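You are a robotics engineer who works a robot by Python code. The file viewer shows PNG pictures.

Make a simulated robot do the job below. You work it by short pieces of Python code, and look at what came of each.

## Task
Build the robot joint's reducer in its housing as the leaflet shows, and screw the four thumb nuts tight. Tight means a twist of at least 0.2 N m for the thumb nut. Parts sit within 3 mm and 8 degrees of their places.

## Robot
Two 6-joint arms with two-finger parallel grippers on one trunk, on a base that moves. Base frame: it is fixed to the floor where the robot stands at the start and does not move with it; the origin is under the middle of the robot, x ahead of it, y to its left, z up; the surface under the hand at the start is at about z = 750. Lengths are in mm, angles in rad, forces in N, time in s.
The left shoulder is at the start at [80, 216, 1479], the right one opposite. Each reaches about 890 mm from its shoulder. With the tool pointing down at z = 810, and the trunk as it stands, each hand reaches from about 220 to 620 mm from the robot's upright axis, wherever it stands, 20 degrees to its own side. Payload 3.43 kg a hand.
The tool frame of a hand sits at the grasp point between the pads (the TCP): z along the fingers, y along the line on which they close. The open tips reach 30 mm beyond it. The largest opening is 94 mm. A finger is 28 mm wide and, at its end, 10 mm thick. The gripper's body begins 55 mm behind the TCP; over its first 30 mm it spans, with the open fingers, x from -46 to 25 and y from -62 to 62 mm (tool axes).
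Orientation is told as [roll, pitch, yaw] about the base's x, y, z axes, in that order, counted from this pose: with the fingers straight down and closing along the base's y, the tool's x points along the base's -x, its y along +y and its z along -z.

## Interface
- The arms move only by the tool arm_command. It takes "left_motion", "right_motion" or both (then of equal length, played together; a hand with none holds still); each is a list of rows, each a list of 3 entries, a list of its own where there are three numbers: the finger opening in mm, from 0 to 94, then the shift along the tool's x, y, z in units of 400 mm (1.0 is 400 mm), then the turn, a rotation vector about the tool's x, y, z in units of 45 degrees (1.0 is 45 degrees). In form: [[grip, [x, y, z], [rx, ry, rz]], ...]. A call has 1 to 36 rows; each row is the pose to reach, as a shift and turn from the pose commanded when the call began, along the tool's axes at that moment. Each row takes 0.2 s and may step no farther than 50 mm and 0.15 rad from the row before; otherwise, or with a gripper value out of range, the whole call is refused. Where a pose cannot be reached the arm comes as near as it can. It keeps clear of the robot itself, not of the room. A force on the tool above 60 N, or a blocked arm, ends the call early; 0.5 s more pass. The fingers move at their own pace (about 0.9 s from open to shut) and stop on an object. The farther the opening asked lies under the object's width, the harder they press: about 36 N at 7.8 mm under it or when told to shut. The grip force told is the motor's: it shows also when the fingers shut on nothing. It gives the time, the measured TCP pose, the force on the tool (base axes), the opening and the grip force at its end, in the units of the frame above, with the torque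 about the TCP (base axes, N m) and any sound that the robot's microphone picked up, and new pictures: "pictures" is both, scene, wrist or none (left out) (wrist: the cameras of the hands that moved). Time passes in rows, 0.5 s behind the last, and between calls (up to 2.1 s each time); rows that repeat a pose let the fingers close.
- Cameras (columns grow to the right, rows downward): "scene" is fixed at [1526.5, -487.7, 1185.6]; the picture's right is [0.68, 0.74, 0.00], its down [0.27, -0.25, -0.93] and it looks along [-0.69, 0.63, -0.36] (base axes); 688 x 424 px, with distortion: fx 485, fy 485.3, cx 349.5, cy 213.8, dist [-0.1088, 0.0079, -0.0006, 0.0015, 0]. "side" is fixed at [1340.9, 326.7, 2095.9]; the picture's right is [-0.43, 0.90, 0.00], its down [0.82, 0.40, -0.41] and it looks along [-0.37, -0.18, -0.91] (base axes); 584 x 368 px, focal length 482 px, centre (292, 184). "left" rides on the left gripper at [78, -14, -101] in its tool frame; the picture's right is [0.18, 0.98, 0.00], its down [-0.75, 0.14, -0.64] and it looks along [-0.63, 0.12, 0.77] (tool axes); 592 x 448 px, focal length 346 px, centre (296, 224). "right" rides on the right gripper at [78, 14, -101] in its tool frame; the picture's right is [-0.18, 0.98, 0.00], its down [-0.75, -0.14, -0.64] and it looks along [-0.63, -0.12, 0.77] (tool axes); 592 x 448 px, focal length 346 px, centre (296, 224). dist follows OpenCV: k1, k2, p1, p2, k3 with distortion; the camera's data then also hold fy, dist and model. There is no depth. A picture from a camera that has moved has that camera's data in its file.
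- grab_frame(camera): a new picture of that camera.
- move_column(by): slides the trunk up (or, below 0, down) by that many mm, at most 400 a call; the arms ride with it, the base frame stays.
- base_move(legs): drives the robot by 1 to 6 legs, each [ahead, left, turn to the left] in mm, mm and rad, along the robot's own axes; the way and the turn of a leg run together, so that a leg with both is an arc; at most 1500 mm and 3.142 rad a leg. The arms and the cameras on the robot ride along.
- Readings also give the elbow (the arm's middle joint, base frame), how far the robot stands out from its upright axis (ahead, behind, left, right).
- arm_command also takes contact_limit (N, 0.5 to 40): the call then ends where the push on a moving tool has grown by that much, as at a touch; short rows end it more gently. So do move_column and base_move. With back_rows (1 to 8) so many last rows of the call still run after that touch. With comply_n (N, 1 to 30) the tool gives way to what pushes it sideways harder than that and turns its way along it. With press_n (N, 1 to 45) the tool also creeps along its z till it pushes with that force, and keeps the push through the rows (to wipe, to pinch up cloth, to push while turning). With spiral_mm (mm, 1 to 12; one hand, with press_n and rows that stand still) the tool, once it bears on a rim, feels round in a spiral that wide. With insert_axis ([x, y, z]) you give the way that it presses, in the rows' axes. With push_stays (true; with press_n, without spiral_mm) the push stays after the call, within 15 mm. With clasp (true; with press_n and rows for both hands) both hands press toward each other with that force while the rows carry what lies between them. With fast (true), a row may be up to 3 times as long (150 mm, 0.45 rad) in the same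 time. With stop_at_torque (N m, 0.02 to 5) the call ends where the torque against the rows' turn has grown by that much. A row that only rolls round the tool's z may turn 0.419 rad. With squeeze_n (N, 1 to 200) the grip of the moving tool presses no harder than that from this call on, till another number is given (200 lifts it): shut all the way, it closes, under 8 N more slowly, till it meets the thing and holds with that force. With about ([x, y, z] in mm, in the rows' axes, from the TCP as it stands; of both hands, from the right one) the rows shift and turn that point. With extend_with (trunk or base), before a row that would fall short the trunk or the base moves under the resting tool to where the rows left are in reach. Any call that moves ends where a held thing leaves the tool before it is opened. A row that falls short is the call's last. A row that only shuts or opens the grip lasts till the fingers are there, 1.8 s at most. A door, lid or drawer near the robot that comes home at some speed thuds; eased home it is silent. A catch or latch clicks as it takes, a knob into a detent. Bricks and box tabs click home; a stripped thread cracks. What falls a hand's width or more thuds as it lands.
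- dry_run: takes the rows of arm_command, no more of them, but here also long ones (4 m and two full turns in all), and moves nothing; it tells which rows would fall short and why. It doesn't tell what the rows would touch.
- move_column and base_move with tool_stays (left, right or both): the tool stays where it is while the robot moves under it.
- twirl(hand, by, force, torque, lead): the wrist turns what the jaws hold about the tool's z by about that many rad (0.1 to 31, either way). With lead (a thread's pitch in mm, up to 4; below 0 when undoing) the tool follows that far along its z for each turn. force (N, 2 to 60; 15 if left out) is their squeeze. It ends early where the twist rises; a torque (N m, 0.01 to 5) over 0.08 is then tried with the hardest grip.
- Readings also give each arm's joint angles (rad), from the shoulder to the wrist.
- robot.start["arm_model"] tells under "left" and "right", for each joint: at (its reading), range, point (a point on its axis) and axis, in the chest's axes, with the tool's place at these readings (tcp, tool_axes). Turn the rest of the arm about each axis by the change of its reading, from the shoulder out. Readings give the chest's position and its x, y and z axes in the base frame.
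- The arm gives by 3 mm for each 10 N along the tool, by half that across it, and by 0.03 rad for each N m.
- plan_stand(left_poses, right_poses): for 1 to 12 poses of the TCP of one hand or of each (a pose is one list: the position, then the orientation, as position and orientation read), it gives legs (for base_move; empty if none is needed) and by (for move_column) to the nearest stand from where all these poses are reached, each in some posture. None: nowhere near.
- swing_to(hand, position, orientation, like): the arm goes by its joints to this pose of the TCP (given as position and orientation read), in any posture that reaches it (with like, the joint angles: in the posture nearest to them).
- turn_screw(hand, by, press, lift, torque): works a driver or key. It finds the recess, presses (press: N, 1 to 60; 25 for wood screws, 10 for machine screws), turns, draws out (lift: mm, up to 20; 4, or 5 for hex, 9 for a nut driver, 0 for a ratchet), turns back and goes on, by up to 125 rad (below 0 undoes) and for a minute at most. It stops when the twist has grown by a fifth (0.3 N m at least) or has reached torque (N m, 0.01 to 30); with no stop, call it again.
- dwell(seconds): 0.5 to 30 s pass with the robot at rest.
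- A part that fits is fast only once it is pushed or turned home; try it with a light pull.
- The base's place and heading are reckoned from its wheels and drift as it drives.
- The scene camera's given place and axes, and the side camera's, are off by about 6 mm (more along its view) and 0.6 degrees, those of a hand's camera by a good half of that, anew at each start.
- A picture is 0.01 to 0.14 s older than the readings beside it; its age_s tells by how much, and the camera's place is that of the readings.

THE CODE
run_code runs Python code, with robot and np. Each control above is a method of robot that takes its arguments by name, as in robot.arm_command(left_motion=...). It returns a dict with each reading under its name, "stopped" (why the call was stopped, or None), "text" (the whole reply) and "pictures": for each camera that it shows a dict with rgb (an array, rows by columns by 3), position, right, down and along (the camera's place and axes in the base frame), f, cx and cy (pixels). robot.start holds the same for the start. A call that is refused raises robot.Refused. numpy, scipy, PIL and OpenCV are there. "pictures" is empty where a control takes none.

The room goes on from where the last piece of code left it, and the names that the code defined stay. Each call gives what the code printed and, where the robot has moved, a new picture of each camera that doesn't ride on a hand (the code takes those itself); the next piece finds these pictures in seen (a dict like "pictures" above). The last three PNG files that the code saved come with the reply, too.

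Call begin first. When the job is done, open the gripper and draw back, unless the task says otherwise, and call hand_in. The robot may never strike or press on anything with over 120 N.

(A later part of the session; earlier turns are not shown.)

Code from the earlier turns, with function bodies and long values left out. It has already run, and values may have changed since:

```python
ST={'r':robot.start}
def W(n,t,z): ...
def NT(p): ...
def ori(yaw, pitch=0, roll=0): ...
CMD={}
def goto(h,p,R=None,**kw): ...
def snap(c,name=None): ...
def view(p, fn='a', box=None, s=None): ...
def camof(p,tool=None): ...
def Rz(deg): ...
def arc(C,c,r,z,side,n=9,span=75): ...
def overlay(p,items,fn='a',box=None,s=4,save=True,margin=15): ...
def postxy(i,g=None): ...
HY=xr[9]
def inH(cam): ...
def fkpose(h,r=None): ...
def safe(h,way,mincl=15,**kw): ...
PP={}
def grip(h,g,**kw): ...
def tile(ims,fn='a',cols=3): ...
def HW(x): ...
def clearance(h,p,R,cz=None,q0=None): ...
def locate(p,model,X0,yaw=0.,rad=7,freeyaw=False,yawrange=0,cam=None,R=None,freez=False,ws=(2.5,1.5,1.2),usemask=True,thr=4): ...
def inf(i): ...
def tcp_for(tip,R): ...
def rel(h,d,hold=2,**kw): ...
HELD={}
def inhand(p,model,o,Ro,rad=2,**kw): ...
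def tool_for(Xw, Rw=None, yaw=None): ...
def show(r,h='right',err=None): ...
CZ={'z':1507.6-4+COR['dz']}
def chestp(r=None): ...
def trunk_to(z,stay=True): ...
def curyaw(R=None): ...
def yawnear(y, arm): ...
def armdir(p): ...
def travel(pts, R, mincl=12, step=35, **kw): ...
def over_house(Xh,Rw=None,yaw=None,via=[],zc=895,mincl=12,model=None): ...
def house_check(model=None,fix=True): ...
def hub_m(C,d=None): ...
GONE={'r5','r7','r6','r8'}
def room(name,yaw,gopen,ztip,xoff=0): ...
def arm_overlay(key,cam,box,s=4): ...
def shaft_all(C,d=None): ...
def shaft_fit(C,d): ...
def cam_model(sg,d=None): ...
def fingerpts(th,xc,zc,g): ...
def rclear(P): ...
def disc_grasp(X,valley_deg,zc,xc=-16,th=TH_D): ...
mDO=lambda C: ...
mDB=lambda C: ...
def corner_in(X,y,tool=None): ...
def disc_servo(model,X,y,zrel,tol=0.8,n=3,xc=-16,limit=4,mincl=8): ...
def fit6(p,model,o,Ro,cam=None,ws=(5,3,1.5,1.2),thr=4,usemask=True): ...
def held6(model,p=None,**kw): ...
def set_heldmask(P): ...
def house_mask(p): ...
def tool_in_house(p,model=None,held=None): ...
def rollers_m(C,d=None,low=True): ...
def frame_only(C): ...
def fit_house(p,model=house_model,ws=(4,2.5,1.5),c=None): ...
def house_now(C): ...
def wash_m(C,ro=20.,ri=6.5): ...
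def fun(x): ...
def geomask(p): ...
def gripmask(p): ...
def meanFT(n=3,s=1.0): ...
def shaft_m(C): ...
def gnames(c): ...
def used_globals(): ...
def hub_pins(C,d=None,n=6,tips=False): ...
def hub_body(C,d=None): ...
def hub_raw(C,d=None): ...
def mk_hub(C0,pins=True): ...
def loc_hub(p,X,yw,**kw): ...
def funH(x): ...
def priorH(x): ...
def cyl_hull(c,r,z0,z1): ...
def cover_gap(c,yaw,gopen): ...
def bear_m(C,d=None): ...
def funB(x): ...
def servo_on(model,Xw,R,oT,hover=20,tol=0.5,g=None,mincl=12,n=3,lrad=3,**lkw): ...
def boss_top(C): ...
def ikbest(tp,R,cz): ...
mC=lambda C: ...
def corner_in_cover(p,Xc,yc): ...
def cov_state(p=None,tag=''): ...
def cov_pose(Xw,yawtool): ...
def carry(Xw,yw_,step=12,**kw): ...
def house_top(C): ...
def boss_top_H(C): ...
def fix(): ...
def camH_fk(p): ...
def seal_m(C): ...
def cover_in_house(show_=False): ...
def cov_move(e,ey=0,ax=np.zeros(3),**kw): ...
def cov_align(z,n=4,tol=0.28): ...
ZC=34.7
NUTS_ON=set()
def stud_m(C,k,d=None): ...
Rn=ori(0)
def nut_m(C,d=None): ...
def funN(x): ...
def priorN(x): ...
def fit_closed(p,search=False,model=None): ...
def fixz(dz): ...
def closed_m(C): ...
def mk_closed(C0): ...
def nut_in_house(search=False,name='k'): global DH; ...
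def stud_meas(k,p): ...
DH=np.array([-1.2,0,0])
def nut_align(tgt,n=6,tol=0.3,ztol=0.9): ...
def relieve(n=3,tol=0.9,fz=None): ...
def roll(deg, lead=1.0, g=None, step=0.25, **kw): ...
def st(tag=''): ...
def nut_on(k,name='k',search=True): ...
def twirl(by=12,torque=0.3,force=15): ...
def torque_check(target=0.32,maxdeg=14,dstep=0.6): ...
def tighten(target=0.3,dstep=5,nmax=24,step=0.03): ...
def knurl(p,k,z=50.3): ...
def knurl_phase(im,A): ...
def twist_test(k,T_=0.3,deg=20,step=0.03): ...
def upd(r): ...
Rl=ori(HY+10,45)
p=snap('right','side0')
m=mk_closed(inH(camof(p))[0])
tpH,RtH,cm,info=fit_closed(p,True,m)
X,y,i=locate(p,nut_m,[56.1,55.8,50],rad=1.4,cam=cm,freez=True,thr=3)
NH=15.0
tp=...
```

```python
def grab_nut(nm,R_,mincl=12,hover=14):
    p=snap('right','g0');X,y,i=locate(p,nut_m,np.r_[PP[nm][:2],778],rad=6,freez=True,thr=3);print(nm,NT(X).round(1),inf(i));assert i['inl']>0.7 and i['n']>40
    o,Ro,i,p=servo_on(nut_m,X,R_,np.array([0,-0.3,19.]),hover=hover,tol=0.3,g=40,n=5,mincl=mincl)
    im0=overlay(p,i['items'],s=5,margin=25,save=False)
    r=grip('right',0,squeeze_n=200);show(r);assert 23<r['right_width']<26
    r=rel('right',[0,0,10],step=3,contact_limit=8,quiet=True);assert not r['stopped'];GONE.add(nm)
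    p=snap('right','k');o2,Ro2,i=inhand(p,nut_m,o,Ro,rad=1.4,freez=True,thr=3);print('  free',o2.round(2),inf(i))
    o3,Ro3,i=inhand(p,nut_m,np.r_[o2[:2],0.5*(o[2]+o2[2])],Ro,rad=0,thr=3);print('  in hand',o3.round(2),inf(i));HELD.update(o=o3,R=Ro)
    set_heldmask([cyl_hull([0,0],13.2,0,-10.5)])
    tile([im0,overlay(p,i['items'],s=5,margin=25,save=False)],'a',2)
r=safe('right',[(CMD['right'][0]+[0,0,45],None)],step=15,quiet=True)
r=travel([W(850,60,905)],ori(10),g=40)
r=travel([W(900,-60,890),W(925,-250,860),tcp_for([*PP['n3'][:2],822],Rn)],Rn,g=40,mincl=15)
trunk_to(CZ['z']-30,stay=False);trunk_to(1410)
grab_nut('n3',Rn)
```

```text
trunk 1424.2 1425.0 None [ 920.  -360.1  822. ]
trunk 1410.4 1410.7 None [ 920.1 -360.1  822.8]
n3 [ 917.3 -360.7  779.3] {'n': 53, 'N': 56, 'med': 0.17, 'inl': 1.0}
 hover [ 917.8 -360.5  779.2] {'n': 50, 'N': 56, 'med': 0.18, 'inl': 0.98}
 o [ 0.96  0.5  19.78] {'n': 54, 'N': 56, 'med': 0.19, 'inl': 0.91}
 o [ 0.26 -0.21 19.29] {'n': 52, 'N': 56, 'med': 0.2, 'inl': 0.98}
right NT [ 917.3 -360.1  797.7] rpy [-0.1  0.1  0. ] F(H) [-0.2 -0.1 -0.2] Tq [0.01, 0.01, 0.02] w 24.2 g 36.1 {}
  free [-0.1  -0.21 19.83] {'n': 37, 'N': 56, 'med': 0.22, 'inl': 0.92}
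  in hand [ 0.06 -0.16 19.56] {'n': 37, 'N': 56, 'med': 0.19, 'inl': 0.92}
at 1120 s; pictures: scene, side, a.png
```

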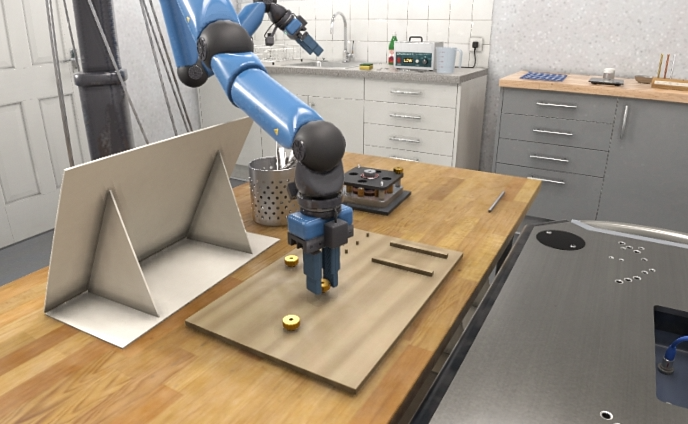

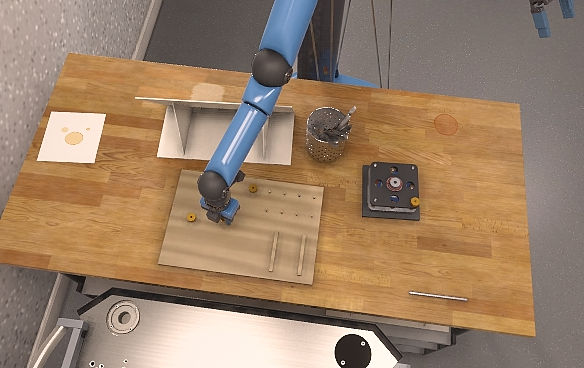

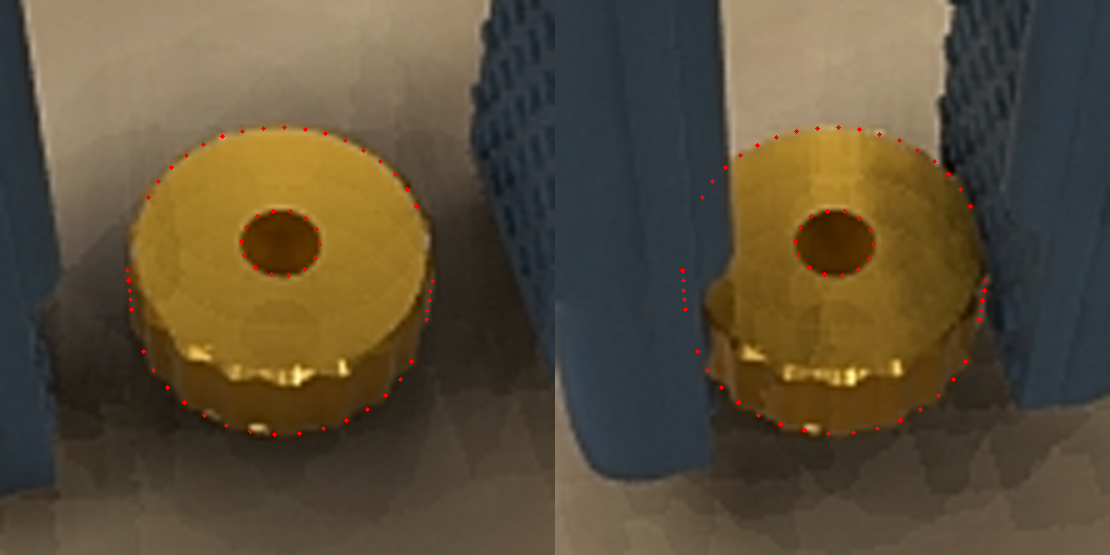

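```python
def to_stud(k,yaw,via):
    global DH
    S=postxy(k);tp,R=tool_for(HW([*S,44.6+NH+32]),None,yaw=yaw)
    r=travel(via+[tp+[0,0,6]],R,mincl=12);r=goto('right',tp,R,hold=2,quiet=True)
    DH=np.array([-0.5,0,0]);X,Ro,info,p=nut_in_house(True);print(X.round(2),inf(info),info['d'].round(1),info['a'].round(2))
    overlay(p,[(p['cmH'],*p['m'](0))],'b',s=2,box=(0,100,592,448))
    assert info['inl']>0.78 and info['n']>60 and np.abs(info['a']).max()<0.5
    fixz(info['d'][2]);DH[2]=0
    Xs,i=stud_meas(k,p);print('stud',Xs.round(2),inf(i));SK=S+np.clip(Xs[:2],-0.45,0.45)*(0.8 if i['n']>10 else 0)
    r=rel('right',Rz(HY)@(np.r_[SK,44.6+NH+3]-X),step=5,contact_limit=3,quiet=True);assert not r['stopped']
    return SK
def set_nut(SK):
    X=nut_align([*SK,44.6+NH+1.2],n=5,tol=0.35)
    for j in range(6):
        r=rel('right',[0,0,-(X[2]-52)],step=0.5,hold=1,contact_limit=3.5,quiet=True)
        relieve(2,tol=1.2)
        X,Ro,info,p=nut_in_house();print(' now',X.round(2),inf(info))
        if X[2]<54.0: break
        if X[2]>57.5:
            rel('right',[0,0,1.2],quiet=True);X=nut_align([*SK,X[2]+1.2],n=3,tol=0.35)
    return X,p
trunk_to(CZ['z']+45,stay=False)
SK=to_stud(2,0,[W(925,-250,865),W(880,-40,895)])
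X,p=set_nut(SK);view(p,'a',(200,200,420,380),5)
```

```text
trunk 1454.4 1453.5 None [ 916.7 -361.1  853.9]
[-56.19 -57.05  90.36] {'n': 166, 'N': 232, 'med': 0.16, 'inl': 0.92} [ 0.3 -1.4 -1.3] [0.   0.11 0.24]
stud [ 0.33 -0.78 -0.  ] {'n': 13, 'N': 16, 'med': 0.24, 'inl': 0.85}
  e [-1.19 -0.64 -2.67] tilt [-0.19  0.04] {'n': 147, 'N': 232, 'med': 0.15, 'inl': 0.92}
  e [ 0.14 -1.27 -0.37] tilt [-0.15  0.05] {'n': 147, 'N': 232, 'med': 0.19, 'inl': 0.9}
  e [-0.81  0.3   0.47] tilt [-0.19  0.06] {'n': 137, 'N': 232, 'med': 0.16, 'inl': 0.94}
  e [ 0.1   0.61 -0.09] tilt [-0.19  0.08] {'n': 140, 'N': 232, 'med': 0.17, 'inl': 0.96}
  e [-1.08  0.01 -0.7 ] tilt [-0.18  0.06] {'n': 136, 'N': 232, 'med': 0.19, 'inl': 0.93}
  e [ 0.76 -0.29 -0.03] tilt [-0.13  0.09] {'n': 138, 'N': 232, 'med': 0.19, 'inl': 0.94}
right NT [707.8  57.3 854.8] rpy [-0.1  0.1 -0. ] F(H) [ 0.  -4.  -0.8] Tq [-0.06, -0.07, -0.03] w 23.9 g 36.1 {'stopped': 'stopped in row 15 (right han'}
  F [ 1.08 -2.69 -0.5 ] [-0.104 -0.045 -0.02 ]
  F [-1.21 -0.06 -2.2 ] [-0.048  0.041  0.04 ]
  F [ 1.04 -0.63  0.1 ] [-0.054  0.     0.02 ]
 now [-56.02 -56.59  53.61] {'n': 131, 'N': 232, 'med': 0.18, 'inl': 0.96}
at 1139 s; pictures: scene, side, b.png, a.png
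```

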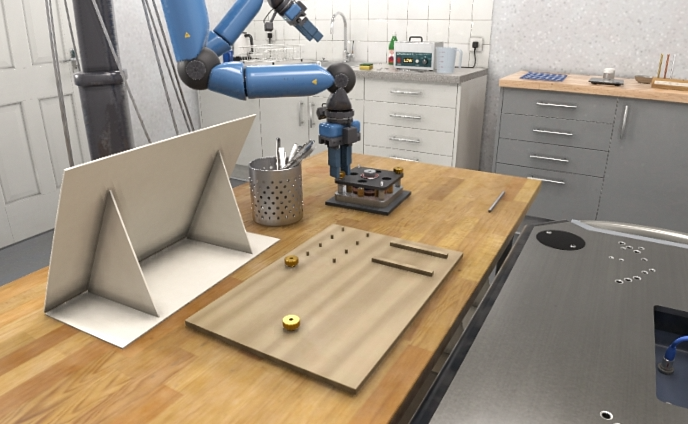

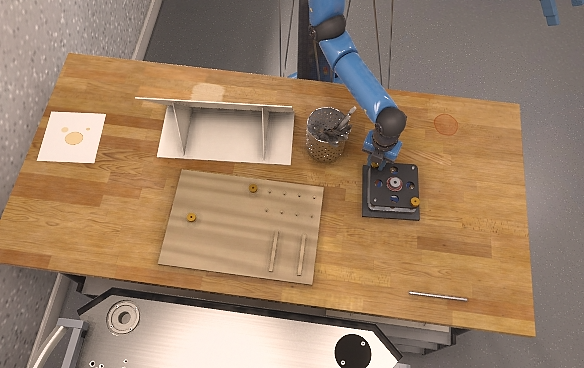

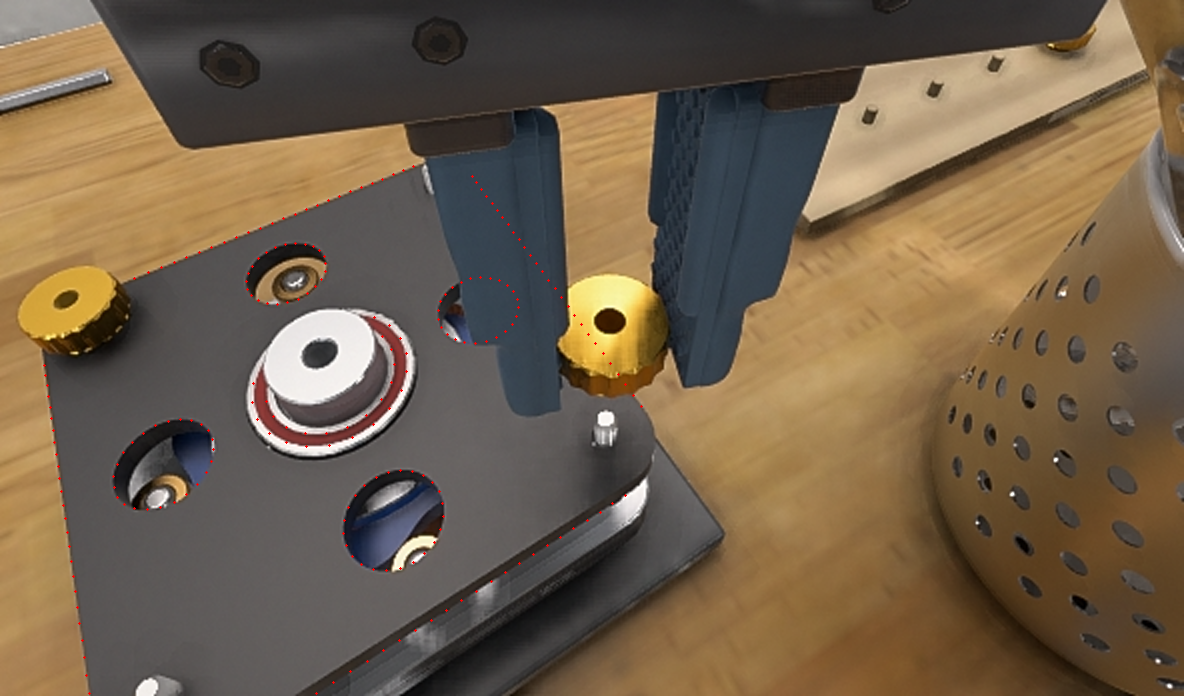

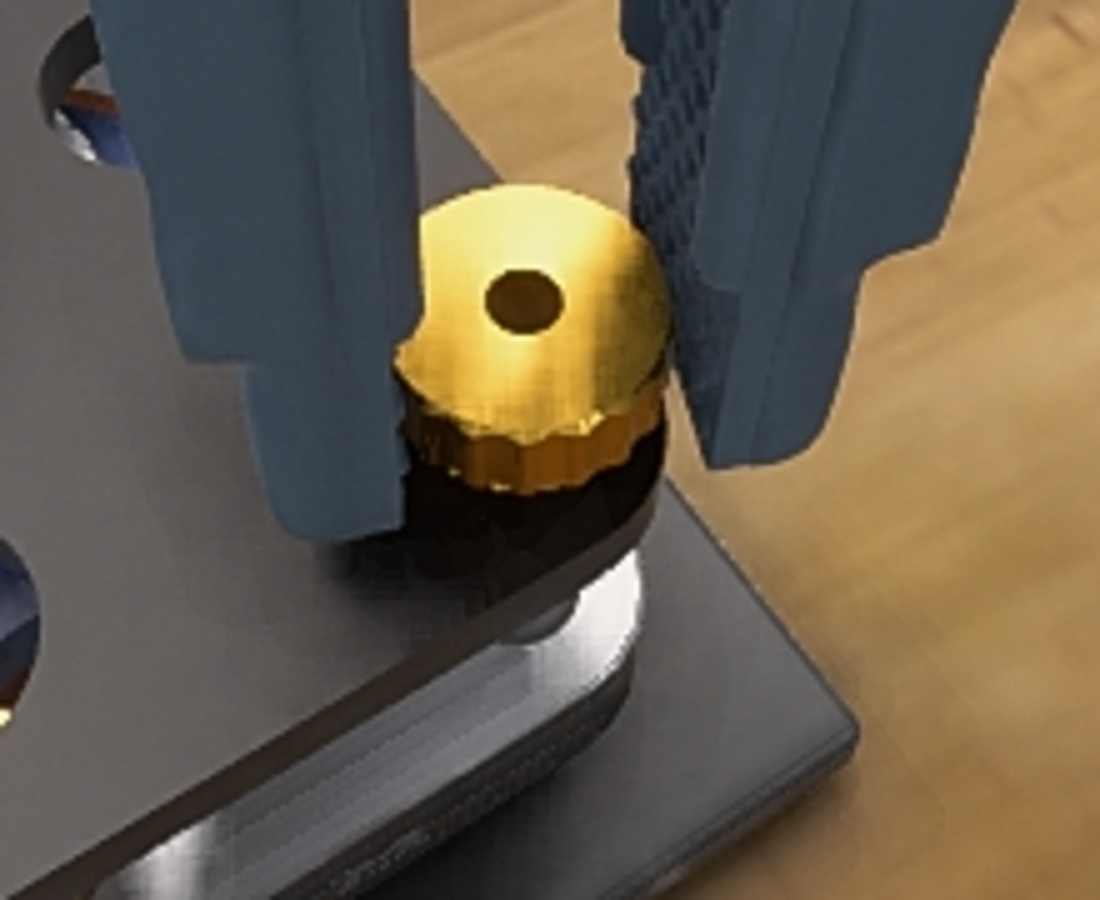

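```python
r=rel('right',[0,0,-2.5],step=0.4,hold=1,contact_limit=4,quiet=True);X,Ro,info,p=nut_in_house();print(X.round(2))
r=rel('right',[0,0,-0.5],quiet=True);st()
for j in range(2):
    r=roll(50,step=0.2,stop_at_torque=0.15);assert not r['stopped'];Fb,Tb=st()
grip('right',38);set_heldmask(None)
r=roll(-135,lead=0,step=0.3,hold=2)
def centre_on(k,zt=18.5,n=3):
    for it in range(n+1):
        p=snap('right','k');o,Ro,i=inhand(p,nut_m,np.array([0,-0.3,zt]),p['fk'][1].T,rad=2,freez=True,thr=3);d=o-[0,-0.3,zt];print('  nut in tool',o.round(2),inf(i));assert i['inl']>0.75 and i['n']>40
        if (np.hypot(*d[:2])<0.6 and abs(d[2])<1.2) or it==n: break
        rel('right',p['fk'][1]@d*0.6,quiet=True,contact_limit=3)
centre_on(2);X,p=nut_on(2)
r=twirl(25);st();X,p=nut_on(2)
view(p,'a',(200,200,420,380),4)
```

```text
right NT [708.4  57.2 854.8] rpy [ 0.1  0.2 -0. ] F(H) [ 0.5 -0.7  1.5] Tq [-0.03, -0.04, 0.0] w 23.9 g 36.3 {'stopped': 'stopped in row 2 (right hand'}
[-56.03 -56.58  53.66]
 yaw -0.0 tcp [-56.94 -55.38  73.19] cmd [-56.05 -55.42  72.78] F [ 3.9 -2.1  0.8] T [-0.111 -0.009  0.01 ] w 23.9
 yaw -50.2 tcp [-56.26 -54.96  73.51] cmd [-56.05 -55.42  72.64] F [ 3.  -2.   1.6] T [-0.067  0.048 -0.01 ] w 23.9
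 yaw -100.0 tcp [-56.64 -55.16  72.79] cmd [-56.05 -55.42  72.5 ] F [2.2 2.  1.3] T [ 0.03  0.02 -0.01] w 23.9
  nut in tool [-0.7  -0.31 17.26] {'n': 54, 'N': 56, 'med': 0.15, 'inl': 0.94}
  nut in tool [-0.59 -0.42 18.07] {'n': 54, 'N': 56, 'med': 0.2, 'inl': 0.93}
  nut in tool [-0.46 -0.5  18.85] {'n': 56, 'N': 56, 'med': 0.2, 'inl': 0.88}
 nut 2 [-56.36 -56.8   54.11] z on axis 53.58 tool [-0.46 -0.5  18.84] {'n': 56, 'N': 56, 'med': 0.18, 'inl': 0.89} {'n': 125, 'N': 232, 'med': 0.15, 'inl': 0.96} [ 0.1  -0.01  0.2 ]
  twirl: fingers rolled: 17.977 | strokes: 7 | stopped: None {}
 yaw -96.0 tcp [-56.76 -55.73  71.76] cmd [-56.76 -55.73  71.76] F [-0.3 -0.6  0.4] T [0.017 0.015 0.01 ] w 39.4
 nut 2 [-55.62 -56.52  50.97] z on axis 51.17 tool [ 0.65 -0.12 20.86] {'n': 54, 'N': 56, 'med': 0.15, 'inl': 0.98} {'n': 92, 'N': 232, 'med': 0.13, 'inl': 0.96} [0.   0.01 0.12]
at 1211 s; pictures: scene, side, a.png
```

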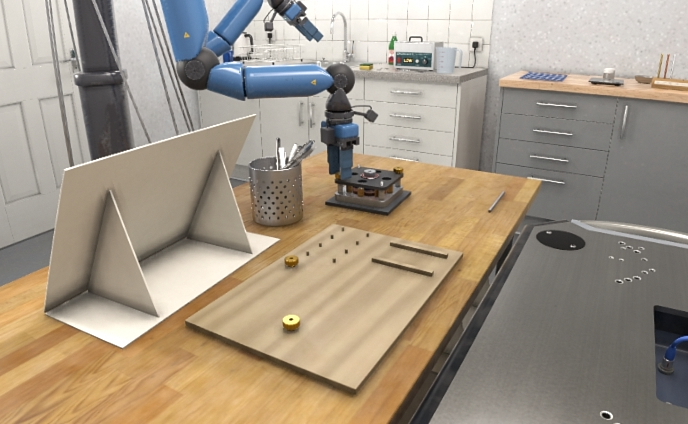

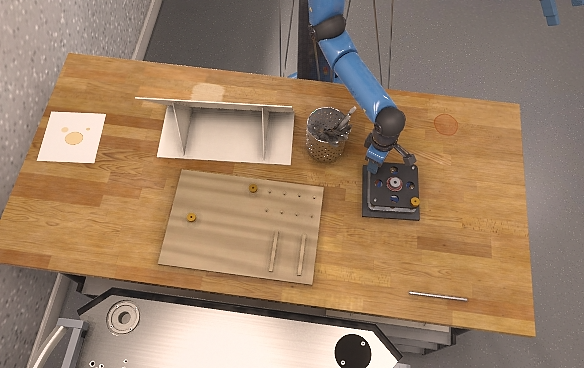

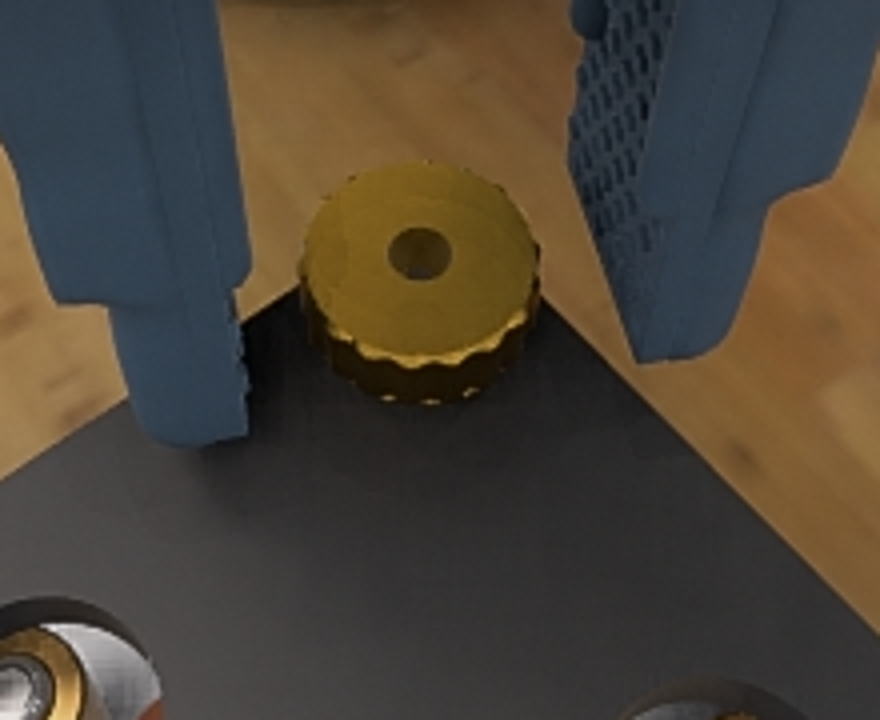

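```python
def strokes(k,ystart,deg=115,T_=0.3,n=8):
    for j in range(n):
        if ST['r']['right_width']<30: grip('right',38)
        y=yawnear(curyaw(CMD['right'][1]),armdir(CMD['right'][0]));roll(y-ystart,lead=0,step=0.35,hold=1)
        centre_on(k,n=1 if j else 2)
        grip('right',0,squeeze_n=200)
        r=roll(deg,lead=0.8,step=0.1,hold=0,stop_at_torque=T_)
        print(' stroke',j,'yaw',round(curyaw(fkpose('right')[1]),1),'w',r['right_width'],'T',r['right_wrist_torque'],'F',r['right_contact_force'],r['stopped'])
        if r['stopped']: break
    grip('right',38)
strokes(2,15)
X,p=nut_on(2)
```

```text
nut in tool [-0.77 -0.9  19.71] {'n': 54, 'N': 56, 'med': 0.22, 'inl': 0.91}
  nut in tool [-0.43 -0.   20.7 ] {'n': 53, 'N': 56, 'med': 0.18, 'inl': 0.91}
  nut in tool [ 0.94  0.1  19.43] {'n': 50, 'N': 56, 'med': 0.26, 'inl': 0.9}
 stroke 0 yaw -99.8 w 24.3 T [0.0, -0.03, 0.02] F [-4.3, -0.2, -3.1] None
  nut in tool [-0.09  0.16 19.8 ] {'n': 54, 'N': 56, 'med': 0.15, 'inl': 0.91}
  nut in tool [ 0.59 -0.3  18.94] {'n': 52, 'N': 56, 'med': 0.18, 'inl': 0.96}
 stroke 1 yaw -99.7 w 24.6 T [0.0, -0.04, 0.04] F [-1.4, -1.5, 0.2] None
  nut in tool [ 0.48  1.11 17.54] {'n': 55, 'N': 56, 'med': 0.18, 'inl': 0.96}
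  nut in tool [ 0.16  0.17 18.38] {'n': 54, 'N': 56, 'med': 0.2, 'inl': 0.94}
 stroke 2 yaw -99.5 w 24.0 T [0.03, -0.06, 0.12] F [1.5, 1.4, -1.1] None
  nut in tool [-1.21  0.35 19.15] {'n': 55, 'N': 56, 'med': 0.17, 'inl': 0.93}
  nut in tool [ 0.18 -0.69 18.66] {'n': 53, 'N': 56, 'med': 0.19, 'inl': 0.94}
right NT [708.4  57.2 850.8] rpy [ -0.2   0.2 -38.9] F(H) [ 0.  -0.2  0.8] Tq [0.0, -0.03, -0.07] w 24.1 g 36.4 {'stopped': 'stopped in row 11 (right han'}
 stroke 3 yaw -38.9 w 24.1 T [0.0, -0.03, -0.07] F [0.1, -0.2, 0.8] stopped in row 11 (right hand): the torque grew by the amount asked; the commanded pose is now the measured one
 nut 2 [-56.29 -56.11  50.72] z on axis 50.75 tool [-0.64 -0.2  18.87] {'n': 53, 'N': 56, 'med': 0.2, 'inl': 0.96} {'n': 115, 'N': 232, 'med': 0.19, 'inl': 0.88} [0.31 0.02 0.15]
at 1250 s; pictures: scene, side
```

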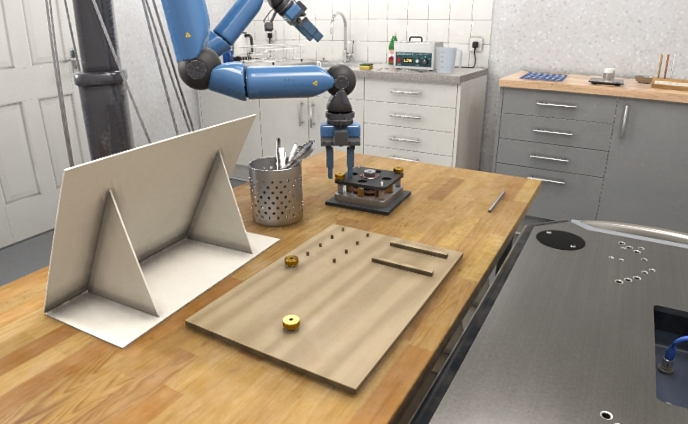

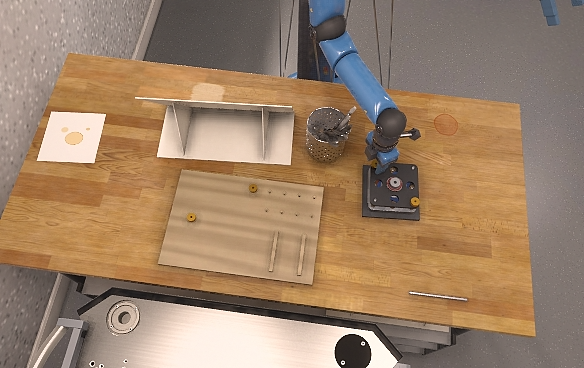

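```python
r=roll(-30,lead=0,step=0.3,hold=2);centre_on(2,n=2)
im1,d=twist_test(2,0.3);im2,d=twist_test(2,0.3);im3,d=twist_test(2,0.3)
tile([im1,im2,im3],'a',3)
```

```text
nut in tool [ 0.6   0.39 19.31] {'n': 56, 'N': 56, 'med': 0.16, 'inl': 0.98}
  nut in tool [-0.42 -0.38 19.26] {'n': 55, 'N': 56, 'med': 0.17, 'inl': 0.96}
 nut 2 [-56.11 -56.36  50.3 ] z on axis 50.56 tool [-0.4  -0.35 19.21] {'n': 55, 'N': 56, 'med': 0.14, 'inl': 0.96} {'n': 129, 'N': 232, 'med': 0.16, 'inl': 0.94} [ 0.01 -0.03  0.16]
right NT [707.4  57.1 850.1] rpy [-0.4  0.3 -9.9] F(H) [-0.6 -0.6  0.3] Tq [0.03, 0.01, -0.08] w 23.9 g 35.8 {'stopped': 'stopped in row 3 (right hand'}
  width 23.9 -> 23.9 T 0.0 -> -0.08 rolled 0.9 | stopped in row 3 (right hand): the torque grew by the amount asked; the commanded pose is now the measured one
 nut 2 [-56.31 -56.17  50.74] z on axis 50.57 tool [-0.42  0.6  18.35] {'n': 56, 'N': 56, 'med': 0.13, 'inl': 1.0} {'n': 126, 'N': 232, 'med': 0.14, 'inl': 0.92} [ 0.02 -0.05  0.2 ]
  nut turned clockwise by 1.9 deg (mod 20), match 0.93
 nut 2 [-56.31 -56.17  50.74] z on axis 50.58 tool [-0.42  0.6  18.34] {'n': 56, 'N': 56, 'med': 0.13, 'inl': 1.0} {'n': 127, 'N': 232, 'med': 0.14, 'inl': 0.92} [ 0.02 -0.04  0.21]
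right NT [708.1  57.5 850.1] rpy [ -0.1   0.4 -10.5] F(H) [-1.7 -0.1  1. ] Tq [0.01, 0.05, -0.12] w 23.8 g 36.7 {'stopped': 'stopped in row 3 (right hand'}
  width 23.8 -> 23.8 T 0.01 -> -0.12 rolled 1.4 | stopped in row 3 (right hand): the torque grew by the amount asked; the commanded pose is now the measured one
 nut 2 [-56.27 -56.23  50.6 ] z on axis 50.55 tool [-1.49  0.03 18.08] {'n': 54, 'N': 56, 'med': 0.18, 'inl': 0.98} {'n': 128, 'N': 232, 'med': 0.14, 'inl': 0.94} [ 0.02 -0.03  0.24]
  nut turned clockwise by 0.4 deg (mod 20), match 0.98
 nut 2 [-56.28 -56.22  50.62] z on axis 50.54 tool [-1.48  0.03 18.07] {'n': 53, 'N': 56, 'med': 0.18, 'inl': 0.98} {'n': 128, 'N': 232, 'med': 0.15, 'inl': 0.94} [ 0.02 -0.03  0.24]
right NT [707.2  58.3 849.8] rpy [ -0.1   0.5 -10.8] F(H) [-0.6 -0.5  0.3] Tq [0.01, 0.0, -0.09] w 23.6 g 36.0 {'stopped': 'stopped in row 3 (right hand'}
  width 23.6 -> 23.6 T 0.04 -> -0.09 rolled 1.8 | stopped in row 3 (right hand): the torque grew by the amount asked; the commanded pose is now the measured one
 nut 2 [-56.38 -56.08  50.82] z on axis 50.49 tool [-1.47  0.39 17.82] {'n': 54, 'N': 56, 'med': 0.18, 'inl': 0.96} {'n': 127, 'N': 232, 'med': 0.15, 'inl': 0.87} [ 0.01 -0.06  0.16]
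  nut turned clockwise by 0.7 deg (mod 20), match 0.95
at 1263 s; pictures: scene, side, a.png
```

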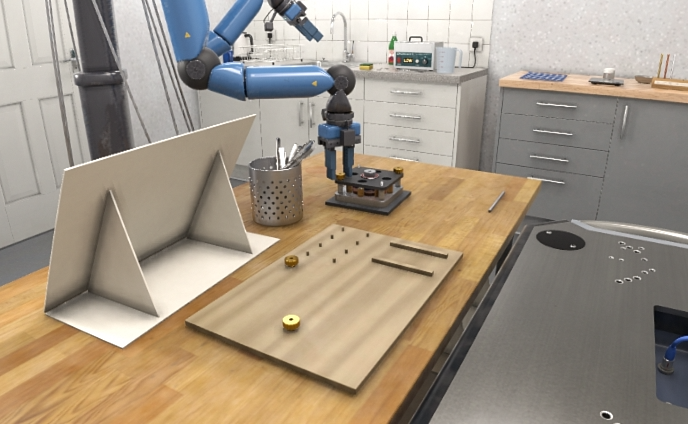

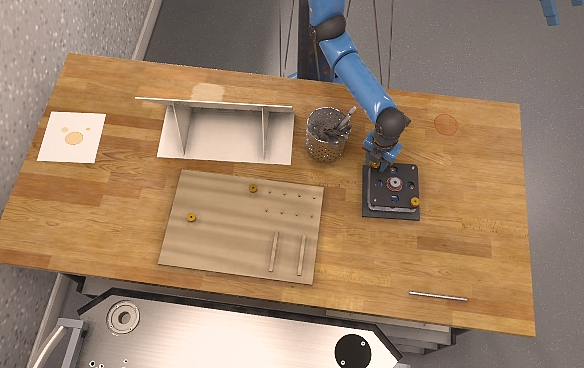

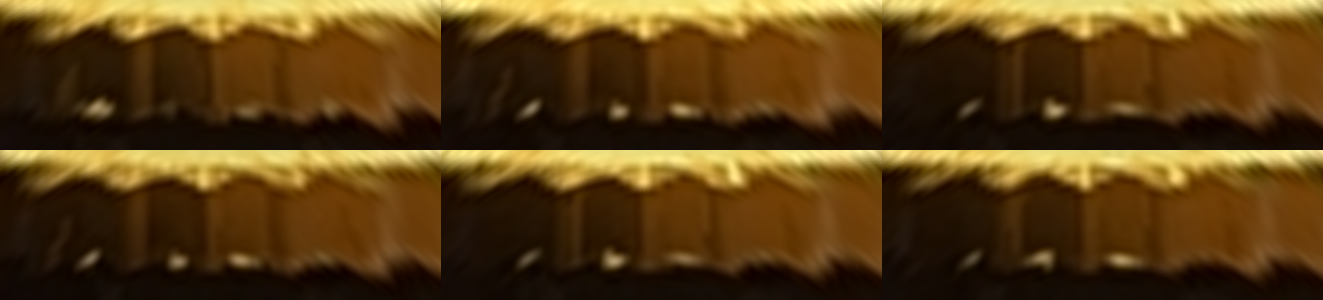

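```python
centre_on(2,n=2)
grip('right',0,squeeze_n=200);y0=curyaw(fkpose('right')[1])
r=roll(40,lead=0.5,step=0.05,hold=0,stop_at_torque=0.37);print(round(y0-curyaw(fkpose('right')[1]),1),r['right_width'],r['right_wrist_torque'],r['stopped'])
grip('right',38);NUTS_ON.add(2)
X,p=nut_on(2)
r=rel('right',[0,0,40],step=6,contact_limit=5)
```

```text
nut in tool [-1.41  0.39 17.78] {'n': 54, 'N': 56, 'med': 0.17, 'inl': 0.96}
  nut in tool [-0.84 -0.76 18.64] {'n': 53, 'N': 56, 'med': 0.19, 'inl': 0.98}
  nut in tool [-0.22 -0.31 18.64] {'n': 56, 'N': 56, 'med': 0.19, 'inl': 0.95}
right NT [707.5  57.2 849.8] rpy [ -0.2   0.6 -19.3] F(H) [-0.8  0.5  0. ] Tq [0.02, -0.04, -0.11] w 23.8 g 36.1 {'stopped': 'stopped in row 5 (right hand'}
10.5 23.8 [0.02, -0.04, -0.11] stopped in row 5 (right hand): the torque grew by the amount asked; the commanded pose is now the measured one
 nut 2 [-56.07 -56.32  50.3 ] z on axis 50.61 tool [-0.23 -0.13 17.95] {'n': 55, 'N': 56, 'med': 0.23, 'inl': 0.95} {'n': 127, 'N': 227, 'med': 0.16, 'inl': 0.94} [-0.03 -0.04  0.2 ]
right NT [708.8  58.1 890.6] rpy [ -0.2   0.6 -19.4] F(H) [-0.2  0.3  0.2] Tq [-0.03, -0.02, 0.0] w 37.9 g 0.1 {}
at 1270 s; pictures: scene, side
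```

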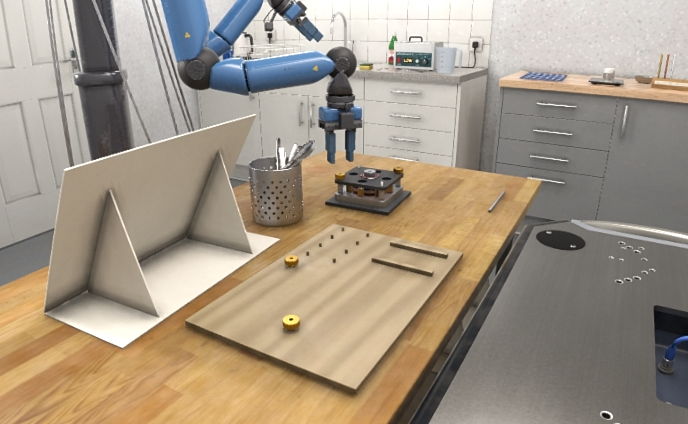

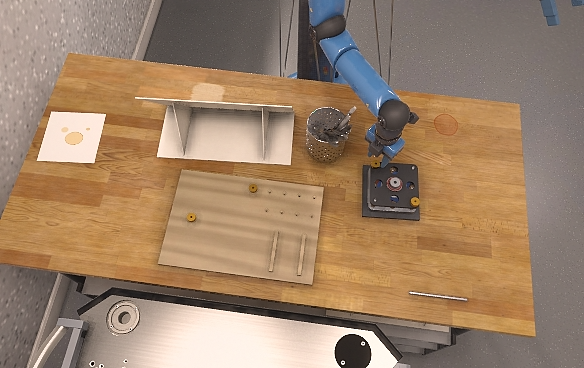

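```python
def ride(by,mincl=15):
    e,c,q=clearance('right',CMD['right'][0]+[0,0,by],CMD['right'][1],CZ['z']+by);assert min(c.values())>mincl,c
    return trunk_to(CZ['z']+by,stay=False)
ztip=790+(CZ['z']-1355)
r=travel([W(800,40,915),W(900,-60,915),W(935,-260,ztip+30),tcp_for([*PP['n2'][:2],ztip],Rn)],Rn,g=40,mincl=15)
ride(1355-CZ['z']+12);ride(-12)
print(clearance('right',*CMD['right'],cz=1340)[:2]);trunk_to(1340)
grab_nut('n2',Rn)
```

```text
trunk 1367.3 1367.6 None [ 925.1 -458.   832.4]
trunk 1356.2 1357.1 None [ 924.5 -457.7  819.8]
(np.float64(0.0), {'upper': 39, 'fore': 26, 'wrist': 194, 'hand': 173, 'cam': 155})
trunk 1340.7 1341.4 None [ 924.8 -457.8  819.5]
n2 [ 922.6 -458.9  777.7] {'n': 53, 'N': 56, 'med': 0.19, 'inl': 0.98}
 hover [ 923.  -458.7  777.9] {'n': 50, 'N': 56, 'med': 0.16, 'inl': 0.96}
 o [-0.35 -0.83 19.56] {'n': 54, 'N': 56, 'med': 0.2, 'inl': 0.98}
 o [ 0.15  0.75 18.72] {'n': 55, 'N': 56, 'med': 0.16, 'inl': 0.91}
 o [-0.23  0.61 19.04] {'n': 55, 'N': 56, 'med': 0.2, 'inl': 0.91}
 o [ 0.69 -0.23 19.8 ] {'n': 52, 'N': 56, 'med': 0.2, 'inl': 0.98}
 o [ 0.12 -0.92 19.16] {'n': 54, 'N': 56, 'med': 0.18, 'inl': 0.94}
 o [ 0.27 -0.9  18.91] {'n': 53, 'N': 56, 'med': 0.16, 'inl': 0.96}
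right NT [ 924.5 -457.8  799.8] rpy [-0.3  0.1 -0.2] F(H) [-0.   0.1 -0.2] Tq [0.0, -0.01, -0.01] w 24.3 g 36.4 {}
  free [ 0.01 -0.17 19.57] {'n': 37, 'N': 56, 'med': 0.16, 'inl': 0.92}
  in hand [ 0.22 -0.14 19.24] {'n': 38, 'N': 56, 'med': 0.17, 'inl': 0.87}
at 1287 s; pictures: scene, side, a.png
```

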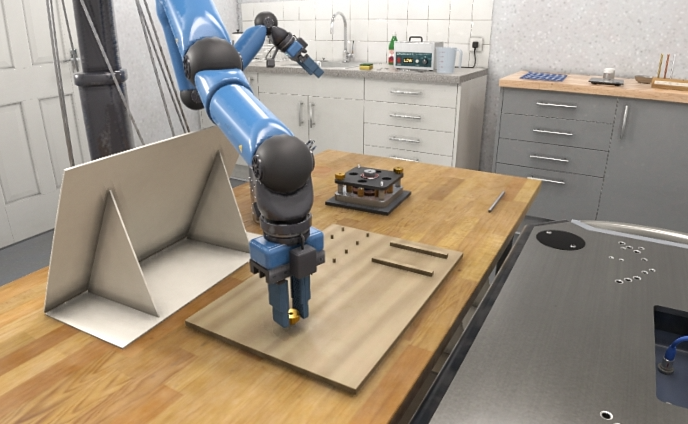

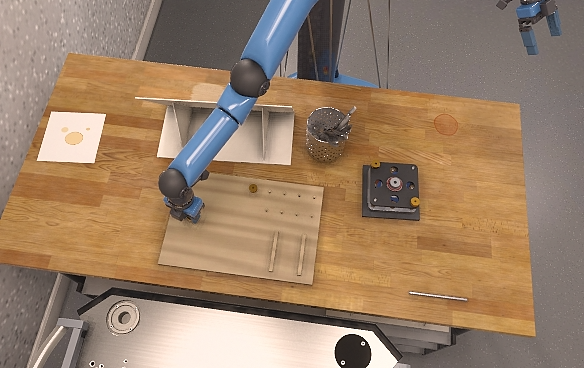

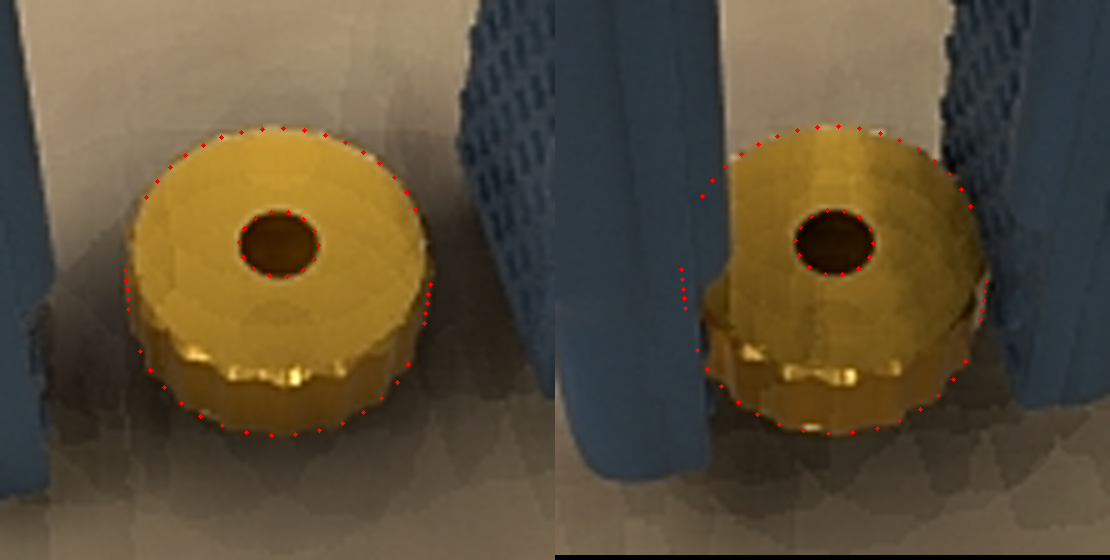

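```python
ride(1455-CZ['z'])
SK=to_stud(1,45,[W(935,-260,915),W(880,-40,910),W(790,110,905)])
X,p=set_nut(SK);view(p,'a',(200,200,420,380),4)
```

```text
trunk 1454.8 1454.5 None [ 923.1 -458.4  923.1]
[-55.53  55.81  91.97] {'n': 148, 'N': 225, 'med': 0.17, 'inl': 0.96} [-1.1 -1.6 -2.6] [-0.01  0.    0.27]
stud [-0.02 -0.66 -0.  ] {'n': 14, 'N': 16, 'med': 0.24, 'inl': 0.93}
  e [ 2.79  0.92 -1.78] tilt [-0.12  0.28] {'n': 148, 'N': 226, 'med': 0.15, 'inl': 0.97}
  e [-0.54  0.14  1.03] tilt [-0.11  0.27] {'n': 150, 'N': 226, 'med': 0.13, 'inl': 0.98}
  e [ 0.11  0.28 -0.14] tilt [-0.12  0.3 ] {'n': 154, 'N': 226, 'med': 0.17, 'inl': 0.99}
right NT [701.9 169.7 858.5] rpy [-0.3 -0.  44.9] F(H) [-0.2 -0.5  0.2] Tq [-0.02, -0.04, -0.01] w 24.3 g 36.6 {'stopped': 'stopped in row 10 (right han'}
  F [-0.11 -1.36 -0.9 ] [-0.032  0.002  0.   ]
  F [-1.1  -0.32 -1.1 ] [-0.004 -0.009  0.   ]
 now [-55.98  55.9   58.34] {'n': 149, 'N': 226, 'med': 0.15, 'inl': 0.97}
  e [ 0.09 -0.27  1.08] tilt [0.01 0.25] {'n': 151, 'N': 226, 'med': 0.16, 'inl': 0.95}
  e [ 0.51 -0.84 -0.95] tilt [-0.16  0.26] {'n': 150, 'N': 226, 'med': 0.14, 'inl': 0.96}
  e [-0.1   0.26 -0.2 ] tilt [-0.12  0.31] {'n': 152, 'N': 226, 'med': 0.14, 'inl': 0.97}
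right NT [702.5 169.1 858.5] rpy [-0.3 -0.  44.9] F(H) [-0.4 -0.6 -0.4] Tq [-0.04, 0.04, -0.02] w 24.3 g 36.1 {'stopped': 'stopped in row 5 (right hand'}
  F [-0.35 -1.15 -0.6 ] [-0.03 -0.02 -0.01]
  F [-0.59 -0.95 -0.6 ] [-0.035  0.046  0.04 ]
 now [-55.74  55.68  58.28] {'n': 149, 'N': 226, 'med': 0.16, 'inl': 0.95}
  e [-0.67 -0.38 -0.72] tilt [-0.18  0.28] {'n': 149, 'N': 226, 'med': 0.13, 'inl': 0.98}
  e [-0.55 -0.21  0.15] tilt [-0.08  0.25] {'n': 148, 'N': 226, 'med': 0.15, 'inl': 0.99}
  e [-0.55 -0.25 -0.02] tilt [-0.15  0.3 ] {'n': 149, 'N': 226, 'med': 0.17, 'inl': 0.97}
  e [-0.55 -0.25  0.47] tilt [-0.08  0.27] {'n': 150, 'N': 226, 'med': 0.15, 'inl': 0.95}
right NT [702.  168.5 854.4] rpy [-0.3 -0.1 44.8] F(H) [ 0.3 -0.2  0.7] Tq [0.02, 0.01, 0.02] w 24.3 g 35.7 {'stopped': 'stopped in row 16 (right han'}
  F [ 0.33 -0.24  1.4 ] [ 0.037  0.039 -0.01 ]
 now [-56.4   55.22  54.26] {'n': 151, 'N': 225, 'med': 0.14, 'inl': 0.95}
right NT [701.8 168.4 854.4] rpy [-0.3 -0.1 44.8] F(H) [ 0.4 -0.7  0.9] Tq [-0.04, 0.03, -0.02] w 24.3 g 36.2 {'stopped': 'stopped in row 6 (right hand'}
  F [ 0.13 -0.48  0.3 ] [-0.009  0.004 -0.02 ]
 now [-56.4   55.23  54.25] {'n': 150, 'N': 225, 'med': 0.14, 'inl': 0.97}
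right NT [702.  168.5 854.4] rpy [-0.3 -0.1 44.8] F(H) [1.  0.9 0.8] Tq [-0.02, 0.04, 0.0] w 24.3 g 35.7 {'stopped': 'stopped in row 5 (right hand'}
  F [ 0.22 -0.52  0.5 ] [-0.004 -0.009 -0.02 ]
 now [-56.4   55.22  54.25] {'n': 150, 'N': 225, 'med': 0.14, 'inl': 0.97}
right NT [702.  168.5 854.4] rpy [-0.3 -0.1 44.8] F(H) [ 0.6 -0.4  1.6] Tq [0.03, 0.01, 0.03] w 24.3 g 35.9 {'stopped': 'stopped in row 5 (right hand'}
  F [-1.54  1.8   0.7 ] [ 0.097  0.026 -0.05 ]
  F [2.88 1.   0.3 ] [ 0.059 -0.013  0.01 ]
  F [-0.37 -0.39  0.5 ] [ 0.024 -0.02  -0.01 ]
 now [-56.41  55.24  54.26] {'n': 153, 'N': 225, 'med': 0.13, 'inl': 0.97}
at 1327 s; pictures: scene, side, b.png, a.png
```

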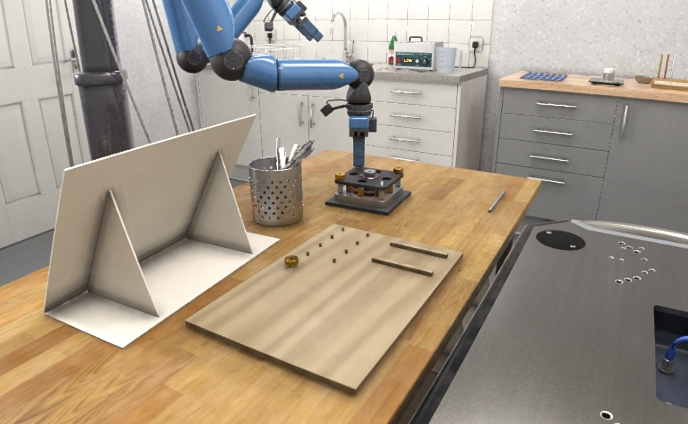

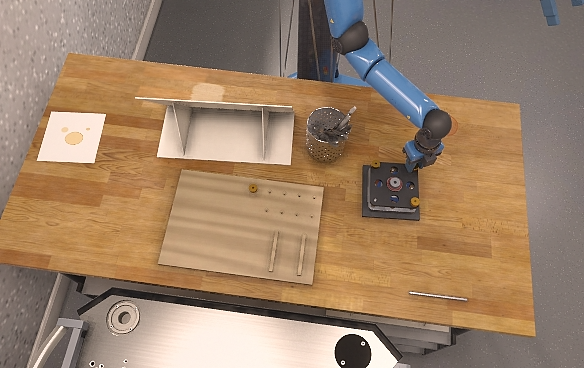

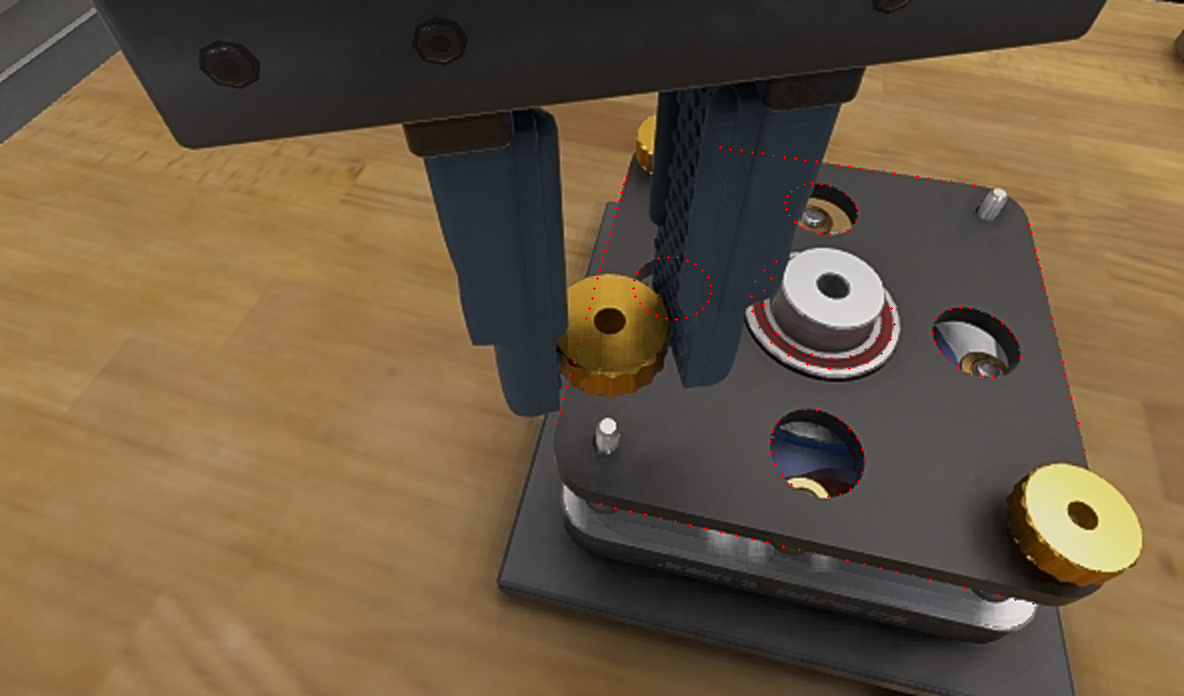

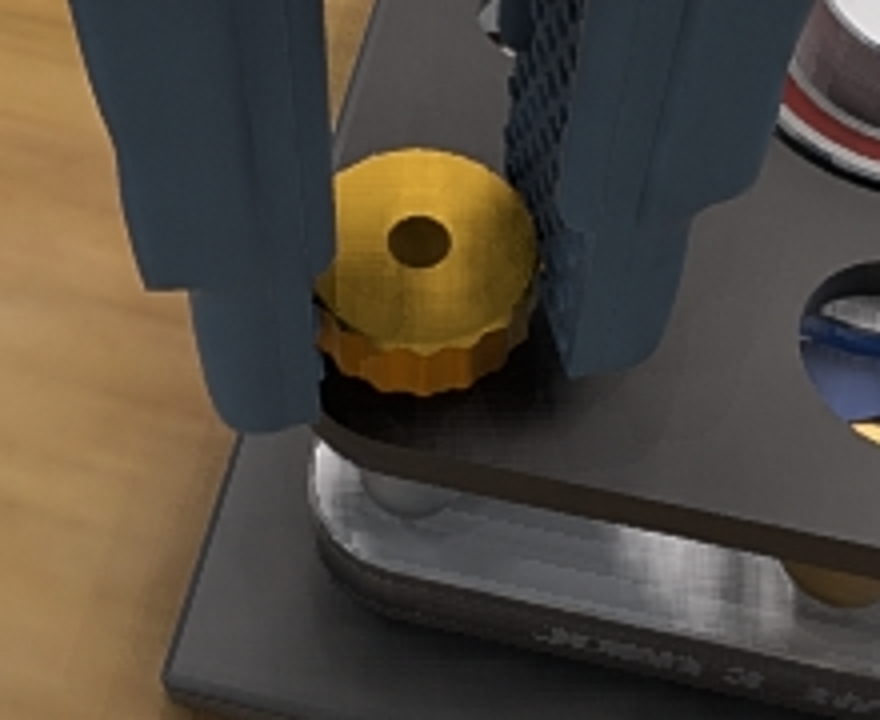

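```python
def start_nut(deg=110):
    r=rel('right',[0,0,-0.7],quiet=True);st()
    for j in range(2):
        r=roll(deg/2,step=0.2,stop_at_torque=0.15);assert not r['stopped'];Fb,Tb=st()
    grip('right',38);set_heldmask(None)
start_nut()
y=yawnear(curyaw(CMD['right'][1]),armdir(CMD['right'][0]));roll(y-75,lead=0,step=0.3,hold=2)
centre_on(1);X,p=nut_on(1)
r=twirl(17);st();X,p=nut_on(1)
```

```text
yaw 44.8 tcp [-55.43  56.09  72.97] cmd [-55.23  56.51  72.27] F [ 0.3 -1.9  1.3] T [0.   0.   0.01] w 24.3
 yaw -10.1 tcp [-56.11  56.22  72.37] cmd [-55.23  56.51  72.11] F [-1.5  0.3  0. ] T [ 0.013  0.006 -0.02 ] w 24.3
 yaw -65.3 tcp [-55.49  56.8   73.  ] cmd [-55.23  56.51  71.96] F [3.1 1.3 1. ] T [-0.006  0.013  0.   ] w 24.3
  nut in tool [ 1.25 -0.92 18.47] {'n': 53, 'N': 56, 'med': 0.16, 'inl': 0.94}
  nut in tool [ 0.07 -0.3  18.37] {'n': 54, 'N': 56, 'med': 0.23, 'inl': 0.91}
 nut 1 [-56.16  55.33  53.65] z on axis 52.83 tool [-0.11 -0.35 18.67] {'n': 54, 'N': 56, 'med': 0.19, 'inl': 0.94} {'n': 127, 'N': 226, 'med': 0.16, 'inl': 0.97} [-0.28  0.21  0.23]
  twirl: fingers rolled: 17.0 | strokes: 7 | stopped: None {}
 yaw 0.3 tcp [-55.18  56.35  69.22] cmd [-55.18  56.35  69.22] F [0.6 0.3 0.1] T [-0.013 -0.006 -0.03 ] w 38.4
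 nut 1 [-56.4   55.81  51.4 ] z on axis 51.1 tool [ 1.09 -0.31 18.76] {'n': 53, 'N': 56, 'med': 0.16, 'inl': 0.91} {'n': 55, 'N': 225, 'med': 0.14, 'inl': 0.95} [ 0.   -0.01  0.16]
at 1396 s; pictures: scene, side
```

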